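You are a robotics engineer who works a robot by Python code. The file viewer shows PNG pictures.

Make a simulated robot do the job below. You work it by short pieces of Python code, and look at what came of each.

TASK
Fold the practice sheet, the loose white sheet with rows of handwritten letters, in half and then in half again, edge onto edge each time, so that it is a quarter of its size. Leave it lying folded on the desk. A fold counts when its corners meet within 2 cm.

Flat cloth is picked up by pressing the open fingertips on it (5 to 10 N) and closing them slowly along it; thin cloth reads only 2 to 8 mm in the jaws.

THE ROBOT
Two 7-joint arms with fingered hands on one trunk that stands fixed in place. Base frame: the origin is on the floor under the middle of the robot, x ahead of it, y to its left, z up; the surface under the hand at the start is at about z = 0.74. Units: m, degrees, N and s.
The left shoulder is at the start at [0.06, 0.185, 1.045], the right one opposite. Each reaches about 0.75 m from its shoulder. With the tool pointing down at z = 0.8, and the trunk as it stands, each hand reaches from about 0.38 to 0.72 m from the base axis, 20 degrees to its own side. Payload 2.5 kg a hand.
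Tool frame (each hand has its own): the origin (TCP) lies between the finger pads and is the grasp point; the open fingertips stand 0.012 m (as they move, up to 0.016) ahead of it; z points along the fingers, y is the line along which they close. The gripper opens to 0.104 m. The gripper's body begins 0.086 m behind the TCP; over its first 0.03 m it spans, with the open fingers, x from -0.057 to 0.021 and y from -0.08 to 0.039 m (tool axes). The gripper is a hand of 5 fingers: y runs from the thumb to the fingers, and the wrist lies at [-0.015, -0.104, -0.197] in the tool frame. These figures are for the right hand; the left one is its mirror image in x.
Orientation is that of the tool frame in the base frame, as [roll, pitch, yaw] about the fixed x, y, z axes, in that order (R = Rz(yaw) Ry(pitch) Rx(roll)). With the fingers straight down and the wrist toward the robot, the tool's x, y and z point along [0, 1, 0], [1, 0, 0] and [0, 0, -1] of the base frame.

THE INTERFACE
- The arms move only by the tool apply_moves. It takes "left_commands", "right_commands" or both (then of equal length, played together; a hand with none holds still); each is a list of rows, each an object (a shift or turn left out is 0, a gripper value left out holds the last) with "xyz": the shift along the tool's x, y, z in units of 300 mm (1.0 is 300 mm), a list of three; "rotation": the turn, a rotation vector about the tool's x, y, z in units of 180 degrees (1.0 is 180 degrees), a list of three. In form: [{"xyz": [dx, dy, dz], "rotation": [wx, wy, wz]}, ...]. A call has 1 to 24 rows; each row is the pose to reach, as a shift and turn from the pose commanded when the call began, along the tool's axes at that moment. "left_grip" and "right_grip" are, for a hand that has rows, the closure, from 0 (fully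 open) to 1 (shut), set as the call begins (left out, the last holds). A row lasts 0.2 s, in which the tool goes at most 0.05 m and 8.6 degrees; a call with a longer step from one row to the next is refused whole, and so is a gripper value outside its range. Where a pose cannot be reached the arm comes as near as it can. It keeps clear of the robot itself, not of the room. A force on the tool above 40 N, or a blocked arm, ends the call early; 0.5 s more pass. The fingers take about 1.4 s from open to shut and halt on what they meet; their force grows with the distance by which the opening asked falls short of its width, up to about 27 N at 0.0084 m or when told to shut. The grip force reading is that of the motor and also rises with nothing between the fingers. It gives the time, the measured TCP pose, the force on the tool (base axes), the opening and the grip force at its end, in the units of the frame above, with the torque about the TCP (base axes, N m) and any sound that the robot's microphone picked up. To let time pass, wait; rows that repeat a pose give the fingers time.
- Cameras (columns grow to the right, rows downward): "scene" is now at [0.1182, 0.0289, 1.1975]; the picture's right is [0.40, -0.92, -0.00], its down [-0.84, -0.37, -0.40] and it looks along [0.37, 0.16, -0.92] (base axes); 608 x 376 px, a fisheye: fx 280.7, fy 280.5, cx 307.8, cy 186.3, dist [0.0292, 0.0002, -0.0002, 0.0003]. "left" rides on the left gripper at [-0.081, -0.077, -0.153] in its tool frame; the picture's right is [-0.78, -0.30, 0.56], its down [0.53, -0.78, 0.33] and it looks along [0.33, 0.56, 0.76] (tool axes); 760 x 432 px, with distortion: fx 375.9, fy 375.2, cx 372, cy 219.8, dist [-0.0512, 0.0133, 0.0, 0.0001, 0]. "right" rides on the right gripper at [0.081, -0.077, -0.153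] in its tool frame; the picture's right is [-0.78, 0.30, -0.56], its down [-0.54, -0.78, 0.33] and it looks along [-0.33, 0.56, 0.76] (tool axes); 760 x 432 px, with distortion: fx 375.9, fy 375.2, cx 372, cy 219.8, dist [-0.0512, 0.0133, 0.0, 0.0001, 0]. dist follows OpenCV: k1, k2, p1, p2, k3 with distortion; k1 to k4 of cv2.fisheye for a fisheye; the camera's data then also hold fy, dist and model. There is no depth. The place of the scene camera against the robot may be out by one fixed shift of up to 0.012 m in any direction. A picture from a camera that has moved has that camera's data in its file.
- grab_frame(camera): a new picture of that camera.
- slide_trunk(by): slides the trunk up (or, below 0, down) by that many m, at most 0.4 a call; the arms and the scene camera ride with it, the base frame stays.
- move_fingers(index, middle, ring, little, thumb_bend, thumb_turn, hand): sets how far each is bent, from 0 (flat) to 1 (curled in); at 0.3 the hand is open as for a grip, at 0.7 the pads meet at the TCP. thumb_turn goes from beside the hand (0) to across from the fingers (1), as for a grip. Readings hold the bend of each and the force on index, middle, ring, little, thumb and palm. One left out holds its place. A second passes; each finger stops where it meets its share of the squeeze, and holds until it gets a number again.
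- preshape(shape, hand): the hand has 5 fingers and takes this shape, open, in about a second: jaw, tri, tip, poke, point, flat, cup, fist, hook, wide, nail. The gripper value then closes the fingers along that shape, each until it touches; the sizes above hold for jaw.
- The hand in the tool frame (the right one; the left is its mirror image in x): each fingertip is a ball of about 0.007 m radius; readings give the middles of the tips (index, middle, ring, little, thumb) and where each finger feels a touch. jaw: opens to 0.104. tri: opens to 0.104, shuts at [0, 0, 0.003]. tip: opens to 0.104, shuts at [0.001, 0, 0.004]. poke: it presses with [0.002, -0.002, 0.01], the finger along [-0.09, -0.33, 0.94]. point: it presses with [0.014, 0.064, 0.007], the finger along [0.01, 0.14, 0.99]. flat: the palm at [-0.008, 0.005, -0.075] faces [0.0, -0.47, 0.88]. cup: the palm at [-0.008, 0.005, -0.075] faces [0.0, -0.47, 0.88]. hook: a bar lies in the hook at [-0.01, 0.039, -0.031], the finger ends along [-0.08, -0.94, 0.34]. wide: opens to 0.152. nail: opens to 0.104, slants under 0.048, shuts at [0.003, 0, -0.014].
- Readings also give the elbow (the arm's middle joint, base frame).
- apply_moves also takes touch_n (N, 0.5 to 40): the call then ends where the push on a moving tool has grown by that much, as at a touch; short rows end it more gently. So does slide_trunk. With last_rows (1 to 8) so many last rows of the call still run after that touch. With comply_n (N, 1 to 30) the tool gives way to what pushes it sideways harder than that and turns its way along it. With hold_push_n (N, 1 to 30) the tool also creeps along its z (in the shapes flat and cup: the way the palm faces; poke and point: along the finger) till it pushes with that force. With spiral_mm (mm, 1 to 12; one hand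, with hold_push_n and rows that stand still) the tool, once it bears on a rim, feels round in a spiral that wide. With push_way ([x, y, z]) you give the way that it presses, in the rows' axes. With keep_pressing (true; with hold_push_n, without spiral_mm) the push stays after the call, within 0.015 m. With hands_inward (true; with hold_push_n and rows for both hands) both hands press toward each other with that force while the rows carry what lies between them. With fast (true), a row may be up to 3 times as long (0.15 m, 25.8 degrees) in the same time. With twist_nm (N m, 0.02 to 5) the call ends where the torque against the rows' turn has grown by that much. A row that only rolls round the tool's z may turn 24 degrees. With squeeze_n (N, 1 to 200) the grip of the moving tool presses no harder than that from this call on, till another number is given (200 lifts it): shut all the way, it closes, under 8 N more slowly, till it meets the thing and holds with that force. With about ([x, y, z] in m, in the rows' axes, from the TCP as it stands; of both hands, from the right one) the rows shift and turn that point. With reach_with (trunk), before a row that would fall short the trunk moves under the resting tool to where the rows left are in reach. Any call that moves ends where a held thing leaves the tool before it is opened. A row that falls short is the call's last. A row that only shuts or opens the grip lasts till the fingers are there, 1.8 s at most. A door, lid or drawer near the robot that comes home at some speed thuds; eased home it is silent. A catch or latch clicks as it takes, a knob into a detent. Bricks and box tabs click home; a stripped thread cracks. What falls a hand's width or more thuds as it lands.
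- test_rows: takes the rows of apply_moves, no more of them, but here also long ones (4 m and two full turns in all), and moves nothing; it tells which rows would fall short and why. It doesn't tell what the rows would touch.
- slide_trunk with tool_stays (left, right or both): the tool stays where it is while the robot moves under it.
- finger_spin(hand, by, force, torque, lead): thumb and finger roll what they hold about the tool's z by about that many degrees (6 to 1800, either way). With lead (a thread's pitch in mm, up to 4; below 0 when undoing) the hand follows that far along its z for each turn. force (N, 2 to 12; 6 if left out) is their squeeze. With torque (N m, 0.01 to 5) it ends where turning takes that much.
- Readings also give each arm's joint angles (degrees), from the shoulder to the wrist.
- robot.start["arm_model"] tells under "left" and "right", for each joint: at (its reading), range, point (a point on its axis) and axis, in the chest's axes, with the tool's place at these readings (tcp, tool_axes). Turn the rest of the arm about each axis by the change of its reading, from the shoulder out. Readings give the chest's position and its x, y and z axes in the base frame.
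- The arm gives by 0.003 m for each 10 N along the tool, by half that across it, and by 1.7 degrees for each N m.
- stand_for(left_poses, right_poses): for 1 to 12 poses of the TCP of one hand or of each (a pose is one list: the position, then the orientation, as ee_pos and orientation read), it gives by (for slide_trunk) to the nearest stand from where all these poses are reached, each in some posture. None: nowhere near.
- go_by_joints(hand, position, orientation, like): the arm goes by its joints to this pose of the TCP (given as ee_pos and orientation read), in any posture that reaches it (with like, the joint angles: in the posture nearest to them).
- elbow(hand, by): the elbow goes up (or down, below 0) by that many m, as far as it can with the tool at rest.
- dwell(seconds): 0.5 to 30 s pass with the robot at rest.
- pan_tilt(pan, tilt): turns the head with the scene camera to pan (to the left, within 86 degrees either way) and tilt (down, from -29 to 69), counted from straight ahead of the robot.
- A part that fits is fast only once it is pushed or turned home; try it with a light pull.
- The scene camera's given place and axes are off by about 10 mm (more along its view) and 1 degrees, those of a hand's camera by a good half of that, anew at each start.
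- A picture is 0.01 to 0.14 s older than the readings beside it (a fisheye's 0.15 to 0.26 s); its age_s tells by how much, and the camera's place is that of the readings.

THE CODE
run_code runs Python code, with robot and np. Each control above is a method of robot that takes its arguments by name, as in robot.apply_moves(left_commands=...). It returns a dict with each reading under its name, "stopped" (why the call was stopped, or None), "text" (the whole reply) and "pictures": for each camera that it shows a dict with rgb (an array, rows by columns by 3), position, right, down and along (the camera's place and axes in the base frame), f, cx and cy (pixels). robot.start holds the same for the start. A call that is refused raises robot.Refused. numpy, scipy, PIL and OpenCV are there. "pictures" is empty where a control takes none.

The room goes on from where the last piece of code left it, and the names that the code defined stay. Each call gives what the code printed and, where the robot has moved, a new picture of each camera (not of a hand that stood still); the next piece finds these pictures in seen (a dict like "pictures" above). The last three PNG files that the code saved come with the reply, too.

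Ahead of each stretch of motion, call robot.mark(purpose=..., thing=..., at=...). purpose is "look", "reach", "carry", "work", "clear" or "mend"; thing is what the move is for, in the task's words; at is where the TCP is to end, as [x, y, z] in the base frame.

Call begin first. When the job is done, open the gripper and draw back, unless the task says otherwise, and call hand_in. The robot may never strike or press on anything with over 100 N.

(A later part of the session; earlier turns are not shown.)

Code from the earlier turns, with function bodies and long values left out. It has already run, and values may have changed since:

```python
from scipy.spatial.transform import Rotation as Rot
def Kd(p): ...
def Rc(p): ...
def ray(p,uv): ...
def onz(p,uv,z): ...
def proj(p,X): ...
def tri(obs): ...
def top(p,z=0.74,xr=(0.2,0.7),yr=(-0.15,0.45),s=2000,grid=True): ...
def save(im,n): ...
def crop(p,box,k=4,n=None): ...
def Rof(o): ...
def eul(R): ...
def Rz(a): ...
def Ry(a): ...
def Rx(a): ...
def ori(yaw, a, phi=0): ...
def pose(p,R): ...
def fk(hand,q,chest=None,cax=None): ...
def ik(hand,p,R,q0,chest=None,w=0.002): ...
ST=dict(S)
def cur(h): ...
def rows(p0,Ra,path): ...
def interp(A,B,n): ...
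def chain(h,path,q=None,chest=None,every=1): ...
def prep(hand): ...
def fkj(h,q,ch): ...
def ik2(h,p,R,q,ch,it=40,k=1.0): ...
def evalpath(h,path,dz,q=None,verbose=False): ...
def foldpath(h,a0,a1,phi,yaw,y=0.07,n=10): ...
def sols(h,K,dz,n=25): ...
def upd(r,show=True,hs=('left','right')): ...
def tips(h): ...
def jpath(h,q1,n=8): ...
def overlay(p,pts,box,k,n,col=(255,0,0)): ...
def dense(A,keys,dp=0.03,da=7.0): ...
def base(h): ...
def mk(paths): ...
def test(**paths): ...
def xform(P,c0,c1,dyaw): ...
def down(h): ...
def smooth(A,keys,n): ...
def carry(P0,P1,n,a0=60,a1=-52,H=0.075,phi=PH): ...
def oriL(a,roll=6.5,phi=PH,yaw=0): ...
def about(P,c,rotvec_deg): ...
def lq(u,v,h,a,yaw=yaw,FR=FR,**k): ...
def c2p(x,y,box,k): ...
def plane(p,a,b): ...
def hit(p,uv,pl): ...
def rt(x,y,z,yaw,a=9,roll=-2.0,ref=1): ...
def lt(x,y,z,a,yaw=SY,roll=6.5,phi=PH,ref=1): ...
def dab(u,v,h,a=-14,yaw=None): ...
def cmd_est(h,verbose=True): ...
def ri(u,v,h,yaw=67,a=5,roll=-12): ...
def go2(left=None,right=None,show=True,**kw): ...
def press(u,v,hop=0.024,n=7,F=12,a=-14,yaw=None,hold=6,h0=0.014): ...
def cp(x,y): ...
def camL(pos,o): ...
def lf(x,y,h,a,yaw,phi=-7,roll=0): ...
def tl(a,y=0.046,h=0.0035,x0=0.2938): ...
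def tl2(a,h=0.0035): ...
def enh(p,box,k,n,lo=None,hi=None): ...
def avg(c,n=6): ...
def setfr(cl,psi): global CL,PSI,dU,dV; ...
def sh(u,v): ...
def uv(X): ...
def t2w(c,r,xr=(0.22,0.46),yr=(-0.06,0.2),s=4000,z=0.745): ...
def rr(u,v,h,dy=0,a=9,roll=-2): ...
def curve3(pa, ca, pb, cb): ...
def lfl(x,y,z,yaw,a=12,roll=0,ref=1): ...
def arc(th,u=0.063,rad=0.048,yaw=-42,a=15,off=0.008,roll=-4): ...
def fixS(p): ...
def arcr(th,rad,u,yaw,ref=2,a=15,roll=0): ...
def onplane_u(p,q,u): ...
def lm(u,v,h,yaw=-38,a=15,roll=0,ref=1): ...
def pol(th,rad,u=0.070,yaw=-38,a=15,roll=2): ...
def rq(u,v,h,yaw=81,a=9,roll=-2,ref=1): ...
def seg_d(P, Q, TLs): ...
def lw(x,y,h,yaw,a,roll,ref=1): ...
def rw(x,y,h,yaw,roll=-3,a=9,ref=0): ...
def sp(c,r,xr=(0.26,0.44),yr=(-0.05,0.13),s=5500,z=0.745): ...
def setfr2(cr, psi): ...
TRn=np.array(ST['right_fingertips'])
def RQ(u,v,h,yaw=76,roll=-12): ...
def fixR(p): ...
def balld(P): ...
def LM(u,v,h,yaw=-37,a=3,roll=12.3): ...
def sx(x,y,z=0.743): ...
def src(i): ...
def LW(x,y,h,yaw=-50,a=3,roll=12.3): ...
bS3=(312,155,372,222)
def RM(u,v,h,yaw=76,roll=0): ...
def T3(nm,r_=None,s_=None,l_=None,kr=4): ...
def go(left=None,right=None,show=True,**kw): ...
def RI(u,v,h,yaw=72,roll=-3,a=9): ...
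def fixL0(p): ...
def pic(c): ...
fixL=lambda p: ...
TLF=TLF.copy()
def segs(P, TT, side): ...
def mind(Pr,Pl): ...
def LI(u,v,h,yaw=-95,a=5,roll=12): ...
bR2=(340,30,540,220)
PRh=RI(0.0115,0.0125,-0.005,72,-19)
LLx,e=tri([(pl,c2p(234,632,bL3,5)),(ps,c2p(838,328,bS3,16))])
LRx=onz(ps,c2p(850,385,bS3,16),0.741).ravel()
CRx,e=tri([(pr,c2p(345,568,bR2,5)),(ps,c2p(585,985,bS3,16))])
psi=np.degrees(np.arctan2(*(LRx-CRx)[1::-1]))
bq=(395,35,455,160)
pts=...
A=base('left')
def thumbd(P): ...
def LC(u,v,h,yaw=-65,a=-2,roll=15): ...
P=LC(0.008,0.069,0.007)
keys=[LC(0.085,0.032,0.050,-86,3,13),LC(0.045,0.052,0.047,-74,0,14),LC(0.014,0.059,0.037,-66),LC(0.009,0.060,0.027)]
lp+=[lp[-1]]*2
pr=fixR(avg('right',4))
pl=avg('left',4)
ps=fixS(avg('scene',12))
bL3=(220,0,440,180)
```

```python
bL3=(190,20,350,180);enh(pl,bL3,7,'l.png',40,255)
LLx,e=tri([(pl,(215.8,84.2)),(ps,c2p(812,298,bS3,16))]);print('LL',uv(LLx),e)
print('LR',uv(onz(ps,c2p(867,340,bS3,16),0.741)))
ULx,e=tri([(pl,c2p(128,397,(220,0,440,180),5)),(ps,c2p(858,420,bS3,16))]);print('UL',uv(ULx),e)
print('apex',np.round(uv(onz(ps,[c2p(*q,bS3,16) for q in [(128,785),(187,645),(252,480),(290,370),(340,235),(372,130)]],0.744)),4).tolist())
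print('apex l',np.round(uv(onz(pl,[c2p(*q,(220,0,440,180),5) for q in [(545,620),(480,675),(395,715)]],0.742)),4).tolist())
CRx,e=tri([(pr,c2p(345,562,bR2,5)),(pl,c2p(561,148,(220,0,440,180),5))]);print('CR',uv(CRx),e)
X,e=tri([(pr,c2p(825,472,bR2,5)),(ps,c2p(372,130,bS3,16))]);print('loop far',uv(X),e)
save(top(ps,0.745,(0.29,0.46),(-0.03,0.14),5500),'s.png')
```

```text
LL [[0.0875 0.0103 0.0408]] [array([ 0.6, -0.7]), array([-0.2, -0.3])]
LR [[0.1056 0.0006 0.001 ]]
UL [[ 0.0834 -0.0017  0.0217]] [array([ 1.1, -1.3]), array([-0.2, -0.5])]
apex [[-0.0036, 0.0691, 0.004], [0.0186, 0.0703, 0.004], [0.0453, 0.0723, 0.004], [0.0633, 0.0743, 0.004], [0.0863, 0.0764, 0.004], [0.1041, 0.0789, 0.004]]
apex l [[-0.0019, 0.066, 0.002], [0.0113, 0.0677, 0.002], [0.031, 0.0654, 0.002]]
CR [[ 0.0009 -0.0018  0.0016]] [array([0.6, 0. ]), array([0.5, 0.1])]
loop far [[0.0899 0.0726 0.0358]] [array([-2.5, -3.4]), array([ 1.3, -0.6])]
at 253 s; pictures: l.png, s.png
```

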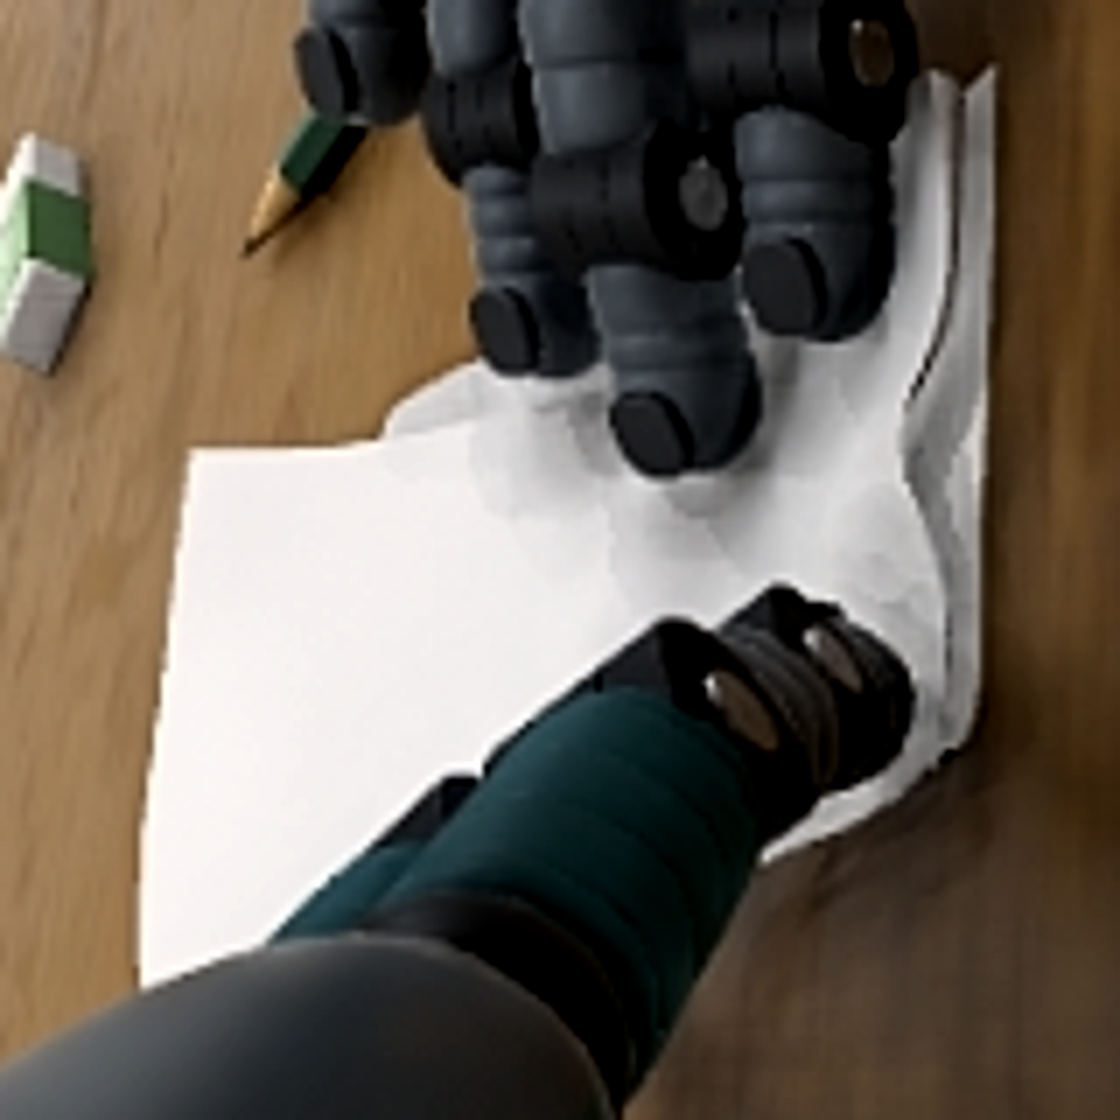

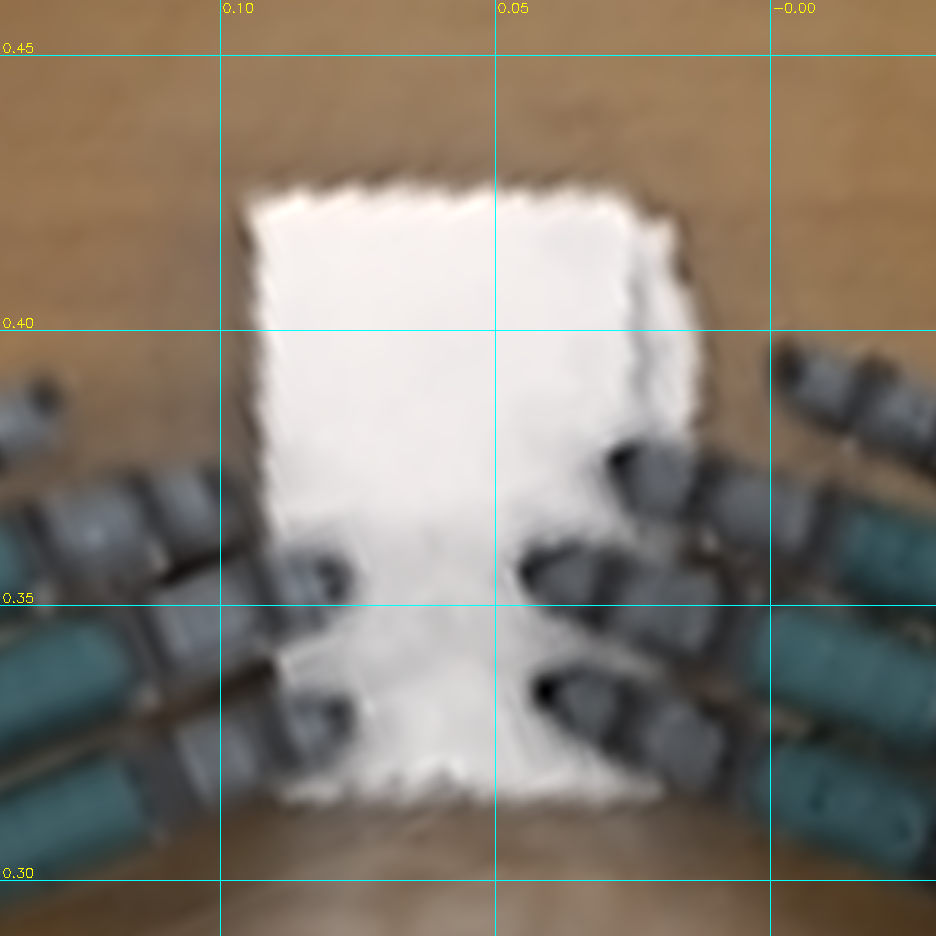

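```python
print(np.array(ST['left_fingertips'])-TLF)
c=cur('left');b=base('left');print(c[0]-b[0],np.degrees(Rot.from_matrix(c[1]@b[1].T).as_rotvec()))
print(uv(c[0]+TLF@c[1].T)[:2],uv(b[0]+TLF@b[1].T)[:2]);print(ST['left_wrist_torque'],ST['left_touch'])
```

```text
[[ 0.0003  0.0048 -0.0052]
 [ 0.0007  0.0027 -0.0037]
 [-0.0008  0.0003  0.0001]
 [ 0.0003  0.0013 -0.0019]
 [ 0.0012 -0.0039 -0.0029]]
[0. 0. 0.] [0. 0. 0.]
[[0.0049 0.0673 0.0048]
 [0.0311 0.0679 0.006 ]] [[0.0049 0.0673 0.0048]
 [0.0311 0.0679 0.006 ]]
[-0.98, -0.41, -0.14] [None, [0.0089, 0.1065, -0.016], None, None, None]
at 253 s; pictures: none, as the robot has not moved
```

```python
def LC(u,v,h,yaw=-65,a=-2,roll=13.5): return lm(u,v,h,yaw,a,roll,ref=0)
def load(u,v,hs=(0.006,0.001,-0.004,-0.007),**k): return [LC(u+0.15*(0.009-h),v+0.52*(0.009-h),h,**k) for h in hs]
def look(bl=(190,0,440,200),kl=5):
    global pr,pl,ps
    print('R',np.round(uv(tips('right'))[:2],4).tolist(),ST['right_wrist_force']);print('L',np.round(uv(tips('left'))[:3],4).tolist(),ST['left_wrist_force'])
    pr=fixR(avg('right',4));pl=avg('left',4);ps=fixS(avg('scene',12))
    enh(pr,bR2,5,'r.png',20,255);save(top(ps,0.745,(0.29,0.46),(-0.03,0.14),5500),'s.png');enh(pl,bl,kl,'l.png',20,255)
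cmd_est('left')
lp=[LC(0.008,0.069,0.001),LC(0.007,0.066,0.009),LC(0.008,0.066,0.016),LC(0.014,0.067,0.019),LC(0.020,0.068,0.018),LC(0.021,0.069,0.014),LC(0.021,0.070,0.010)]+load(0.021,0.070)
lp+=[lp[-1]]*2
robot.mark(purpose='work',thing='crease of the second fold',at=[float(v) for v in lp[-1][0]])
r=go2(left=lp,right=[PRh]*len(lp))
look()
```

```text
cmd offset left [ 0.0033  0.0033 -0.0112]
stopped: stopped in row 5 (left hand): the held thing left the tool; the commanded pose is now the measured one t 253.8 chest [0.0026, 0.0008, 1.1674]
left [0.3009, 0.1791, 0.7428] [-175.5, -13.3, 24.9] F [0.7, -0.5, 0.0] w 0.1671 g 0.1 ff [0.1, 0.0, 0.1, 0.0, 0.0, 0.0] q [6.3, 66.9, -53.3, 122.4, 33.6, -35.0, -8.9]
right [0.3251, -0.0565, 0.7113] [168.9, 19.0, 161.2] F [1.3, -0.3, 3.5] w 0.1672 g 0.0 ff [0.0, 0.0, 0.0, 0.0, 0.0, 0.0] q [-3.5, 39.8, -43.0, 108.8, -139.4, 28.3, 136.3]
stopped: None t 256.4 chest [0.0004, -0.0001, 1.1682]
left [0.3182, 0.1878, 0.7198] [179.5, -13.7, 25.0] F [-3.3, 1.1, 9.9] w 0.168 g 0.5 ff [0.3, 0.5, 0.0, 0.0, 0.0, 0.0] q [9.3, 66.3, -57.8, 112.3, 42.9, -21.9, -19.2]
right [0.3258, -0.0595, 0.712] [170.1, 19.4, 161.3] F [-0.4, -0.2, 6.4] w 0.168 g 0.1 ff [0.1, 0.0, 0.0, 0.0, 0.0, 0.0] q [-3.6, 39.0, -42.4, 108.8, -140.9, 29.9, 136.9]
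R [[0.0177, 0.0137, 0.0083], [0.0389, 0.0161, 0.009]] [-0.4, -0.2, 6.4]
L [[0.0233, 0.0696, 0.007], [0.0492, 0.0711, 0.0069], [0.0626, 0.0923, 0.0114]] [-3.3, 1.1, 9.9]
at 256 s; pictures: scene, left, r.png, s.png, l.png
```

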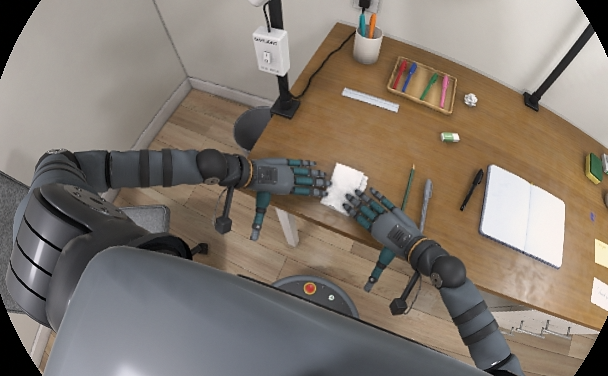

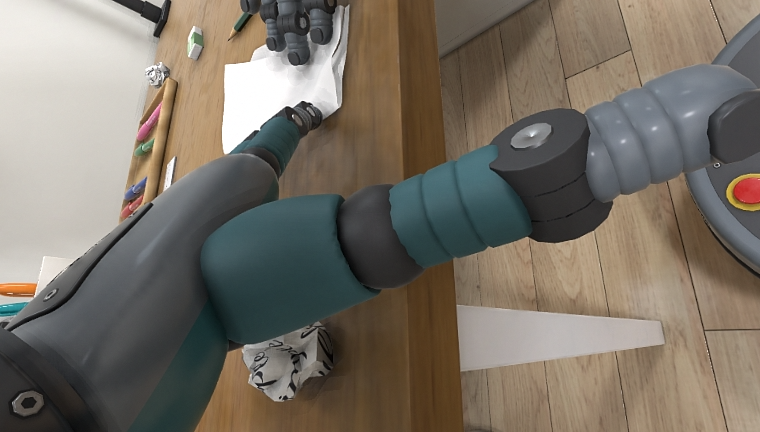

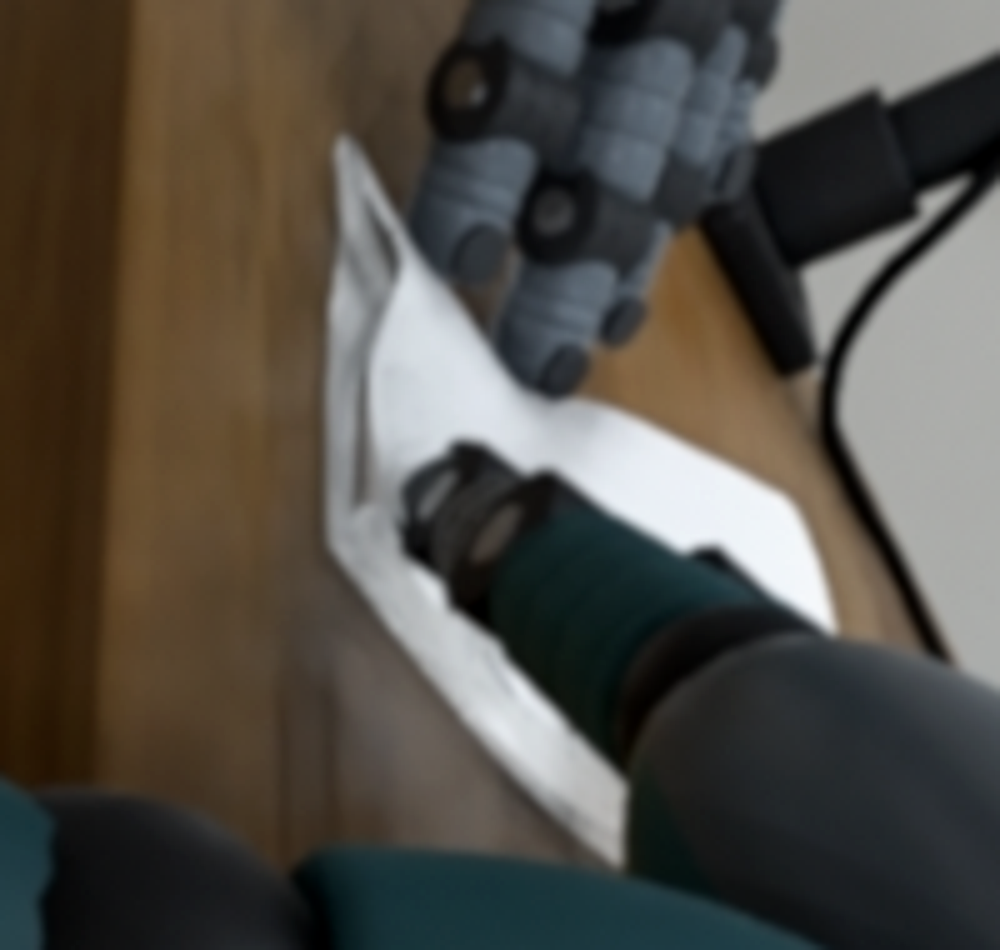

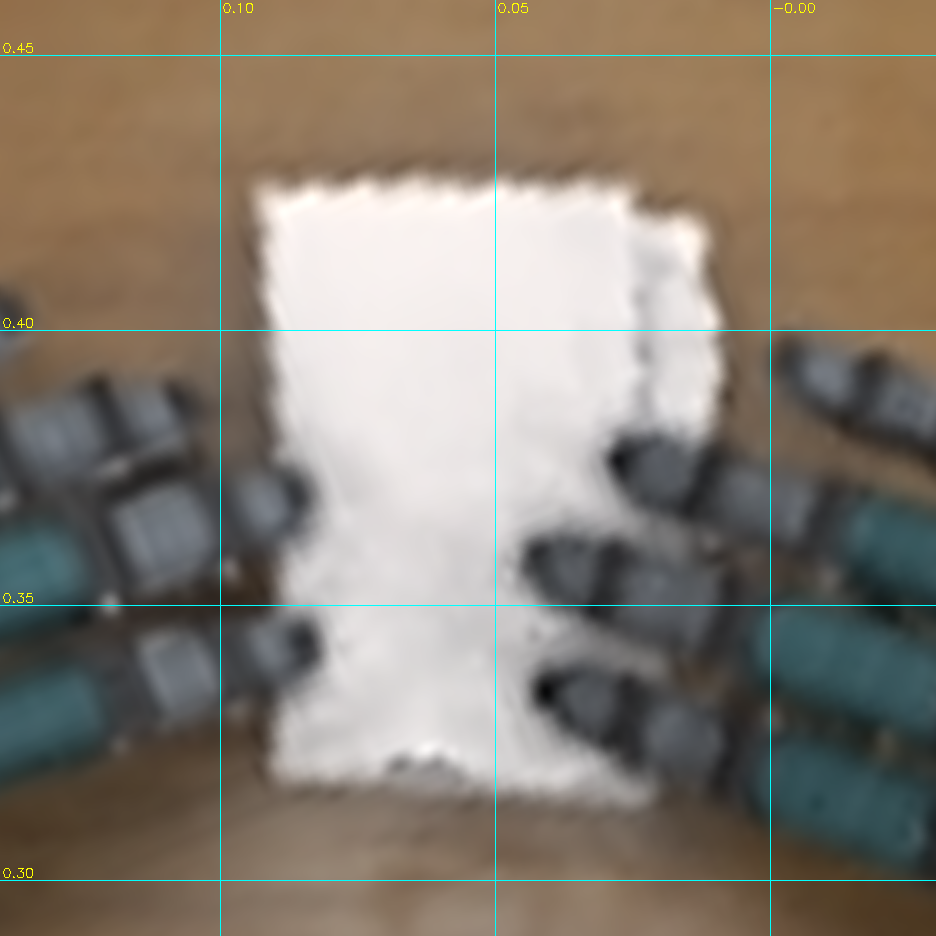

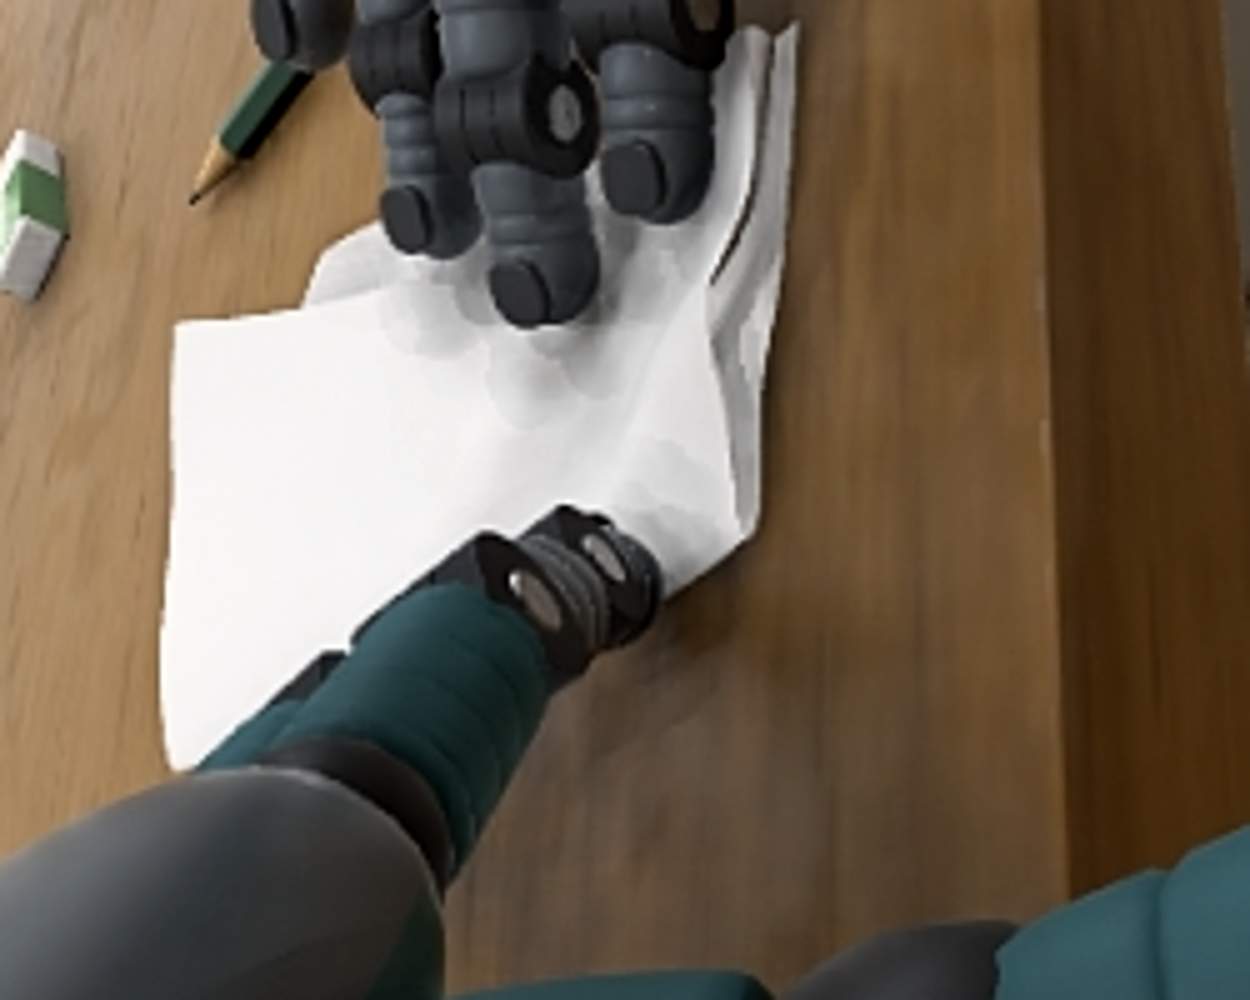

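```python
def st(c,r,xr=(0.29,0.46),yr=(-0.03,0.14),s=5500,z=0.745): return proj(ps,[xr[1]-r/s,yr[1]-c/s,z])[0]
bl=(190,0,440,200)
def T4(nm,s_=None,l_=None,r_=None):
    obs=[]
    if s_: obs.append((ps,st(*s_)))
    if l_: obs.append((pl,c2p(*l_,bl,5)))
    if r_: obs.append((pr,c2p(*r_,bR2,5)))
    X,e=tri(obs);print(nm,np.round(uv(X)[0],4),e);return X
LLx=T4('LL',(634,186),(174,325))
ULx=T4('UL',(722,325),(320,255))
CRx=T4('CR',(655,803),(798,20),(330,548))
FSx=T4('fold spine',(270,780),(752,535),(343,132))
T4('loop far',(252,182),(168,760),(790,497))
for z in(0.741,0.75): print('LR',uv(onz(ps,st(708,220),z)))
enh(ps,(325,158,375,200),22,'s.png',80,255)
```

```text
LL [0.0914 0.008  0.0382] [array([-0.1, -0.3]), array([ 0.6, -0.7])]
UL [ 0.0776 -0.0066  0.023 ] [array([-0.4, -1.3]), array([ 2.9, -3.1])]
CR [-0.0015 -0.0008  0.0023] [array([ 0.7, -0. ]), array([-0.1,  1. ]), array([-1. , -2.5])]
fold spine [0.0001 0.0699 0.0042] [array([ 0.5, -0.2]), array([-1.5,  0.2]), array([-2.3, -1.8])]
loop far [0.0951 0.0722 0.0301] [array([ 1. , -0.1]), array([-2.3,  0.2]), array([-3., -2.])]
LR [[ 0.1052 -0.0058  0.001 ]]
LR [[ 0.1004 -0.0057  0.01  ]]
at 256 s; pictures: s.png
```

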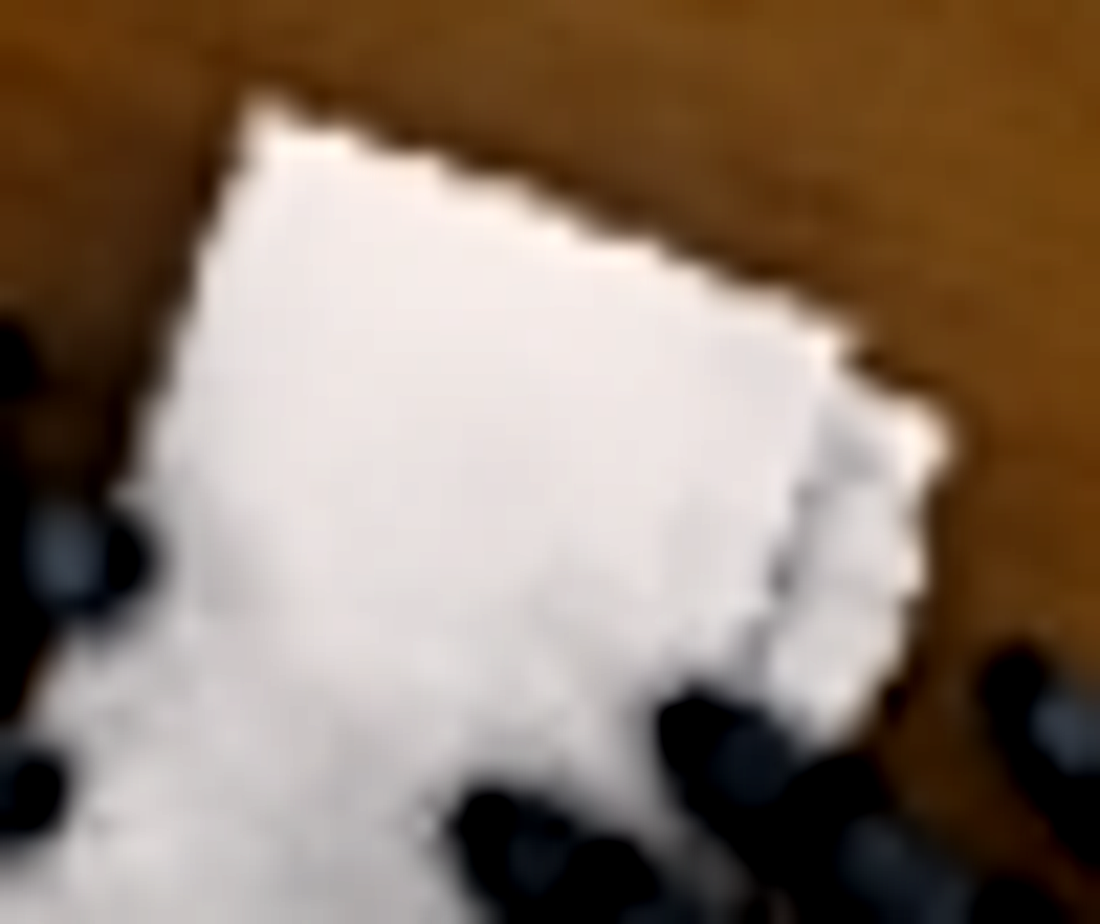

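```python
cmd_est('left')
lp=[LC(0.0225,0.075,0.001),LC(0.022,0.072,0.010),LC(0.024,0.072,0.022),LC(0.033,0.070,0.036),LC(0.046,0.067,0.044),LC(0.056,0.065,0.041),LC(0.059,0.064,0.033),LC(0.061,0.064,0.026),LC(0.062,0.0645,0.020),LC(0.0625,0.0655,0.015),LC(0.063,0.0665,0.012),LC(0.063,0.067,0.009)]+load(0.063,0.067)
lp+=[lp[-1]]*2
print([float(balld(q)) for q in lp[::3]],[float(thumbd(q)) for q in lp[::3]])
robot.mark(purpose='work',thing='crease of the second fold',at=[float(v) for v in lp[-1][0]])
r=go2(left=lp,right=[PRh]*len(lp))
look((210,0,460,200))
```

```text
cmd offset left [ 0.0008  0.0038 -0.0098]
[0.063, 0.095, 0.107, 0.094, 0.086, 0.075] [0.096, 0.112, 0.099, 0.083, 0.074, 0.061]
stopped: stopped in row 5 (left hand): the held thing left the tool; the commanded pose is now the measured one t 257.7 chest [0.0019, 0.0004, 1.167]
left [0.3171, 0.1848, 0.7463] [-175.8, -13.2, 25.1] F [-0.7, 0.3, -0.6] w 0.1671 g 0.0 ff [0.1, 0.0, 0.1, 0.1, 0.1, 0.1] q [10.1, 67.0, -54.2, 120.2, 39.1, -34.5, -12.5]
right [0.3254, -0.058, 0.713] [169.3, 19.2, 161.4] F [0.5, 1.1, 3.4] w 0.167 g 0.1 ff [0.0, 0.1, 0.1, 0.1, 0.0, 0.0] q [-3.7, 39.6, -42.5, 109.1, -139.9, 29.0, 136.3]
stopped: None t 261.2 chest [-0.0003, 0.0002, 1.1686]
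left [0.3569, 0.1843, 0.7205] [179.5, -13.7, 25.1] F [-2.2, -0.4, 9.7] w 0.1681 g 0.0 ff [0.1, 0.1, 0.0, 0.0, 0.2, 0.0] q [17.2, 61.4, -59.1, 105.8, 54.0, -25.6, -29.0]
right [0.3243, -0.0576, 0.7096] [169.8, 19.1, 161.3] F [-0.6, -0.7, 7.8] w 0.1682 g 0.0 ff [0.1, 0.0, 0.0, 0.1, 0.0, 0.0] q [-3.5, 38.9, -42.5, 108.4, -140.2, 29.6, 136.2]
R [[0.0163, 0.0156, 0.0063], [0.038, 0.0167, 0.0076]] [-0.6, -0.7, 7.8]
L [[0.0619, 0.0669, 0.0075], [0.0887, 0.0695, 0.0086], [0.1015, 0.0902, 0.0121]] [-2.2, -0.4, 9.7]
at 261 s; pictures: scene, left, r.png, s.png, l.png
```

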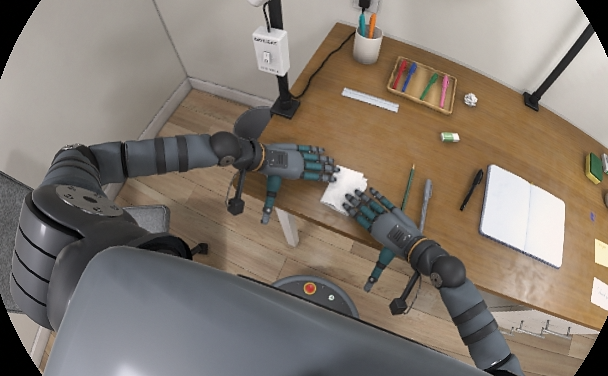

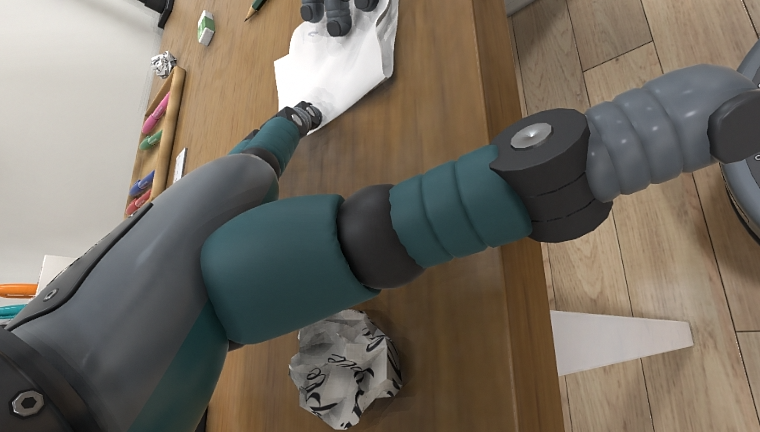

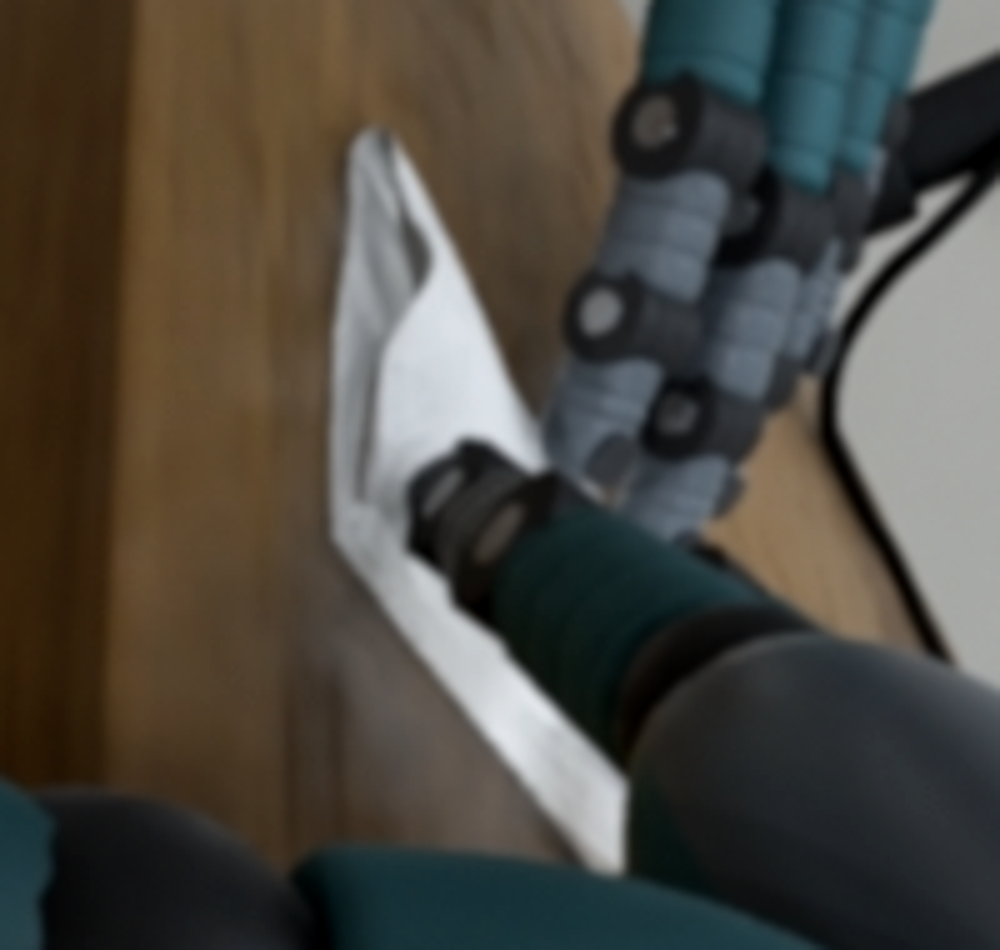

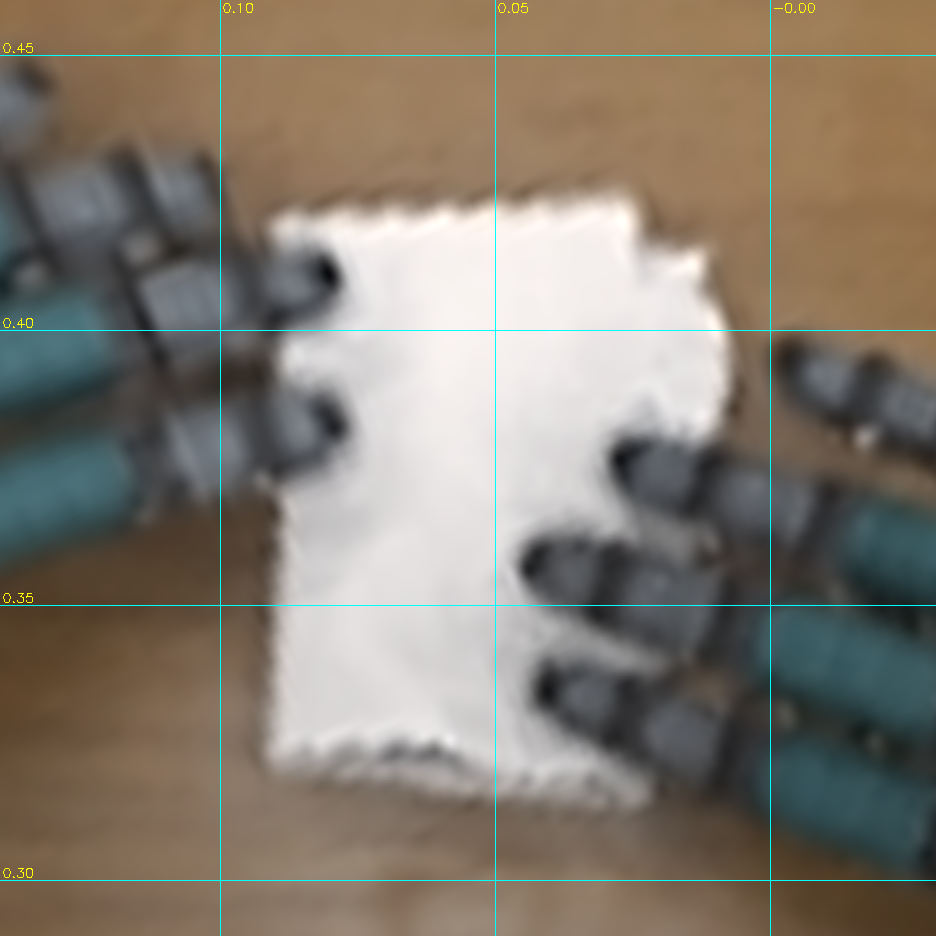

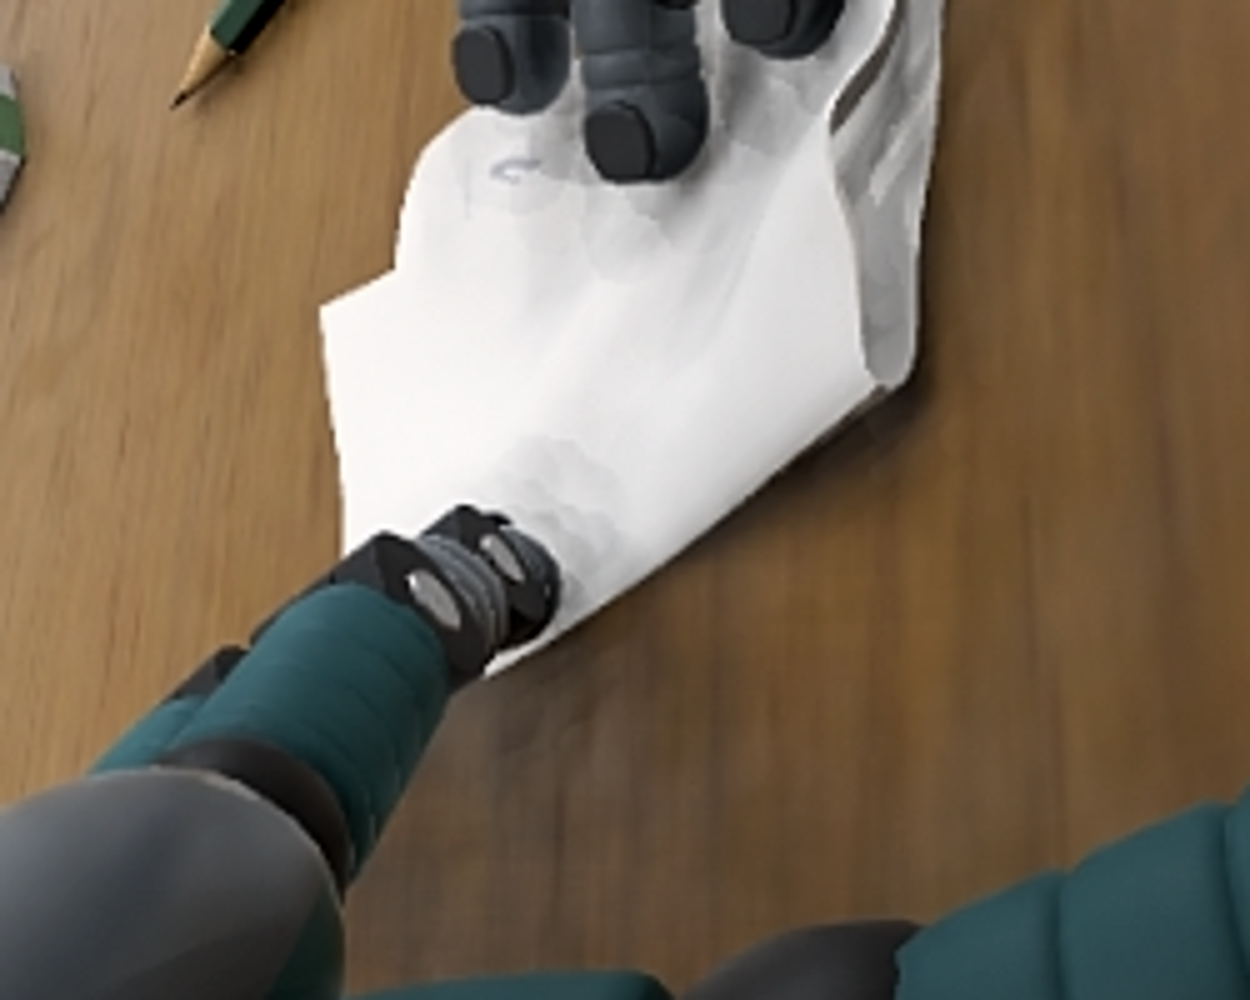

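```python
bl=(210,0,460,200)
LLx=T4('LL',(636,192),(320,306))
cl=[c2p(*q,bl,5) for q in [(395,270),(400,215),(420,160),(465,112)]];cs=[st(*q) for q in [(660,240),(700,265),(712,290),(728,340),(730,390),(716,435),(700,470)]]
C=curve3(pl,cl,ps,cs);print(np.c_[uv(C[:,:3]),C[:,3]])
for z in(0.742,0.748,0.755): print(z,np.round(uv(onz(pl,cl,z))[:,:2],4).tolist(),'LR',np.round(uv(onz(ps,st(706,250),z)),4))
T4('fold spine',(268,768),(905,385),(372,127))
print('fold',np.round(uv(onz(pl,[c2p(*q,bl,5) for q in [(890,390),(780,468),(660,565),(560,635),(490,675)]],0.743)),4).tolist())
print('fold s',np.round(uv(onz(ps,[st(*q) for q in [(268,765),(273,650),(280,520),(280,360),(270,222)]],0.744)),4).tolist())
enh(ps,(325,158,375,200),22,'s.png',80,255);enh(pl,(265,0,395,90),9,'l.png',150,255)
```

```text
LL [0.1035 0.0081 0.0149] [array([-0.1, -0.5]), array([ 1.3, -1.2])]
[[ 0.0975  0.0029  0.0083  0.1092]
 [ 0.0933 -0.0023  0.0106  0.0467]
 [ 0.0872 -0.0067  0.0117  0.0214]
 [ 0.0789 -0.01    0.0102  0.0171]]
0.742 [[0.1101, -0.0085], [0.1105, -0.0186], [0.1061, -0.0258], [0.0941, -0.0263]] LR [[ 0.0992 -0.0056  0.002 ]]
0.748 [[0.0981, 0.0024], [0.0985, -0.0072], [0.0944, -0.014], [0.083, -0.0144]] LR [[ 0.0961 -0.0055  0.008 ]]
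0.755 [[0.0841, 0.0151], [0.0845, 0.0062], [0.0806, -0.0002], [0.0701, -0.0005]] LR [[ 0.0924 -0.0054  0.015 ]]
fold spine [0.0022 0.0711 0.0053] [array([ 0.2, -0.5]), array([-1.4, -1.7]), array([-2.7, -1.1])]
fold [[0.0056, 0.0695, 0.003], [0.0211, 0.0704, 0.003], [0.0401, 0.073, 0.003], [0.0582, 0.0739, 0.003], [0.0725, 0.0733, 0.003]]
fold s [[0.0019, 0.0712, 0.004], [0.0229, 0.0709, 0.004], [0.0466, 0.0704, 0.004], [0.0757, 0.0713, 0.004], [0.1008, 0.074, 0.004]]
at 261 s; pictures: s.png, l.png
```

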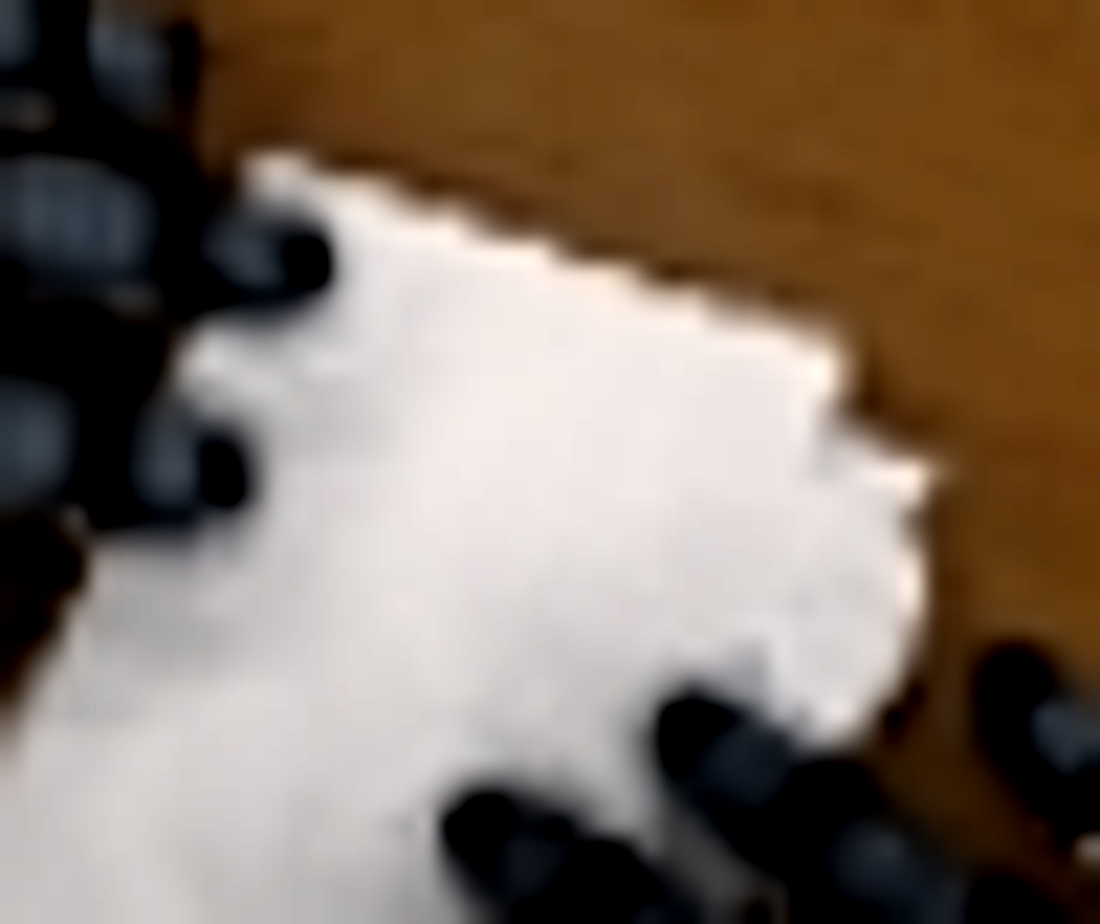

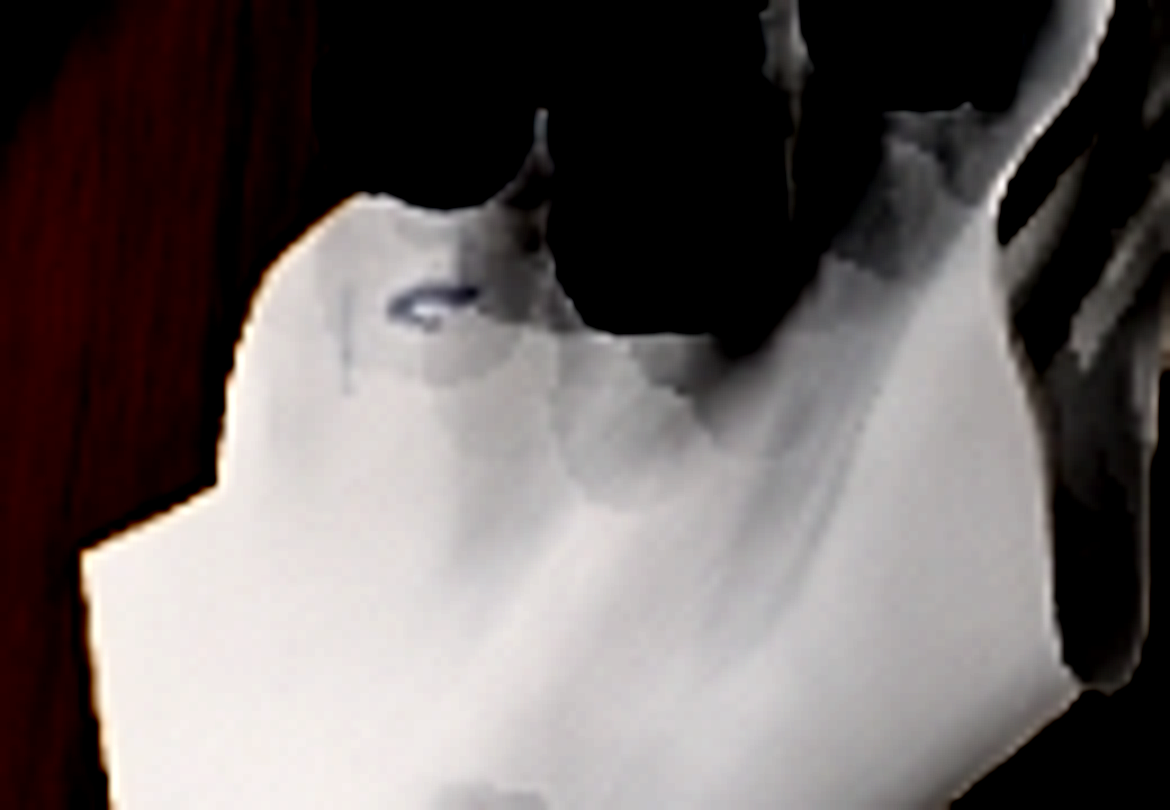

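```python
PLh=lp[-1];cmd_est('right');cmd_est('left')
B=base('right');print(uv(B[0]+B[1]@TRn[0]))
b0=uv(B[0]+B[1]@TRn[0])[0]
rp=[RI(b0[0]+0.001,b0[1]+0.002,0.003,72,-19),RI(b0[0]+0.002,b0[1]+0.003,0.012,72,-18)]+smooth(RI(b0[0]+0.002,b0[1]+0.003,0.012,72,-18),[RI(0.018,0.008,0.030,73,-16),RI(0.032,-0.006,0.052,74,-14),RI(0.060,-0.016,0.056,75,-12),RI(0.074,-0.018,0.050,76,-12)],10)
rp+=[rp[-1]]
print([mind(q,cur('left'))[0] for q in rp[::2]])
robot.mark(purpose='reach',thing='inner corner of the practice sheet',at=[float(v) for v in rp[-1][0]])
r=go2(left=[PLh]*len(rp),right=rp)
bR2=(240,40,460,240)
look((230,0,480,200))
```

```text
cmd offset right [ 0.0016  0.     -0.0077]
cmd offset left [ 0.0032  0.0032 -0.0101]
[[ 0.015   0.0121 -0.0082]]
[0.0561, 0.0604, 0.0731, 0.0888, 0.0988, 0.0981, 0.0974]
stopped: stopped in row 5 (right hand): the held thing left the tool; the commanded pose is now the measured one t 262.6 chest [0.0023, 0.0007, 1.1674]
left [0.3578, 0.183, 0.7244] [-179.3, -13.4, 25.0] F [0.0, -0.1, 3.5] w 0.1677 g 0.1 ff [0.0, 0.0, 0.0, 0.0, 0.1, 0.0] q [17.2, 61.4, -58.0, 107.7, 51.7, -28.7, -26.2]
right [0.328, -0.0608, 0.7372] [172.6, 16.8, 163.7] F [-0.2, -0.3, -0.5] w 0.1649 g 0.0 ff [0.0, 0.0, 0.1, 0.0, 0.0, 0.0] q [-1.4, 39.7, -39.8, 114.2, -138.5, 40.2, 138.6]
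stopped: None t 265.1 chest [0.0008, 0.0008, 1.1682]
left [0.3606, 0.1852, 0.7208] [-179.7, -13.6, 25.3] F [-2.5, 0.5, 12.4] w 0.1685 g 0.1 ff [0.1, 0.2, 0.0, 0.0, 0.0, 0.0] q [17.4, 61.2, -58.7, 105.9, 53.5, -26.9, -28.2]
right [0.3871, -0.0891, 0.758] [171.1, 11.8, 165.9] F [0.6, 0.2, 0.7] w 0.1649 g 0.0 ff [0.0, 0.1, 0.1, 0.0, 0.0, 0.0] q [14.0, 43.0, -40.5, 102.8, -110.7, 44.9, 124.4]
R [[0.0746, -0.0174, 0.0486], [0.0984, -0.0106, 0.0516]] [0.6, 0.2, 0.7]
L [[0.0674, 0.0677, 0.0084], [0.0934, 0.0699, 0.0079], [0.106, 0.0913, 0.0111]] [-2.5, 0.5, 12.4]
at 265 s; pictures: scene, right, r.png, s.png, l.png
```

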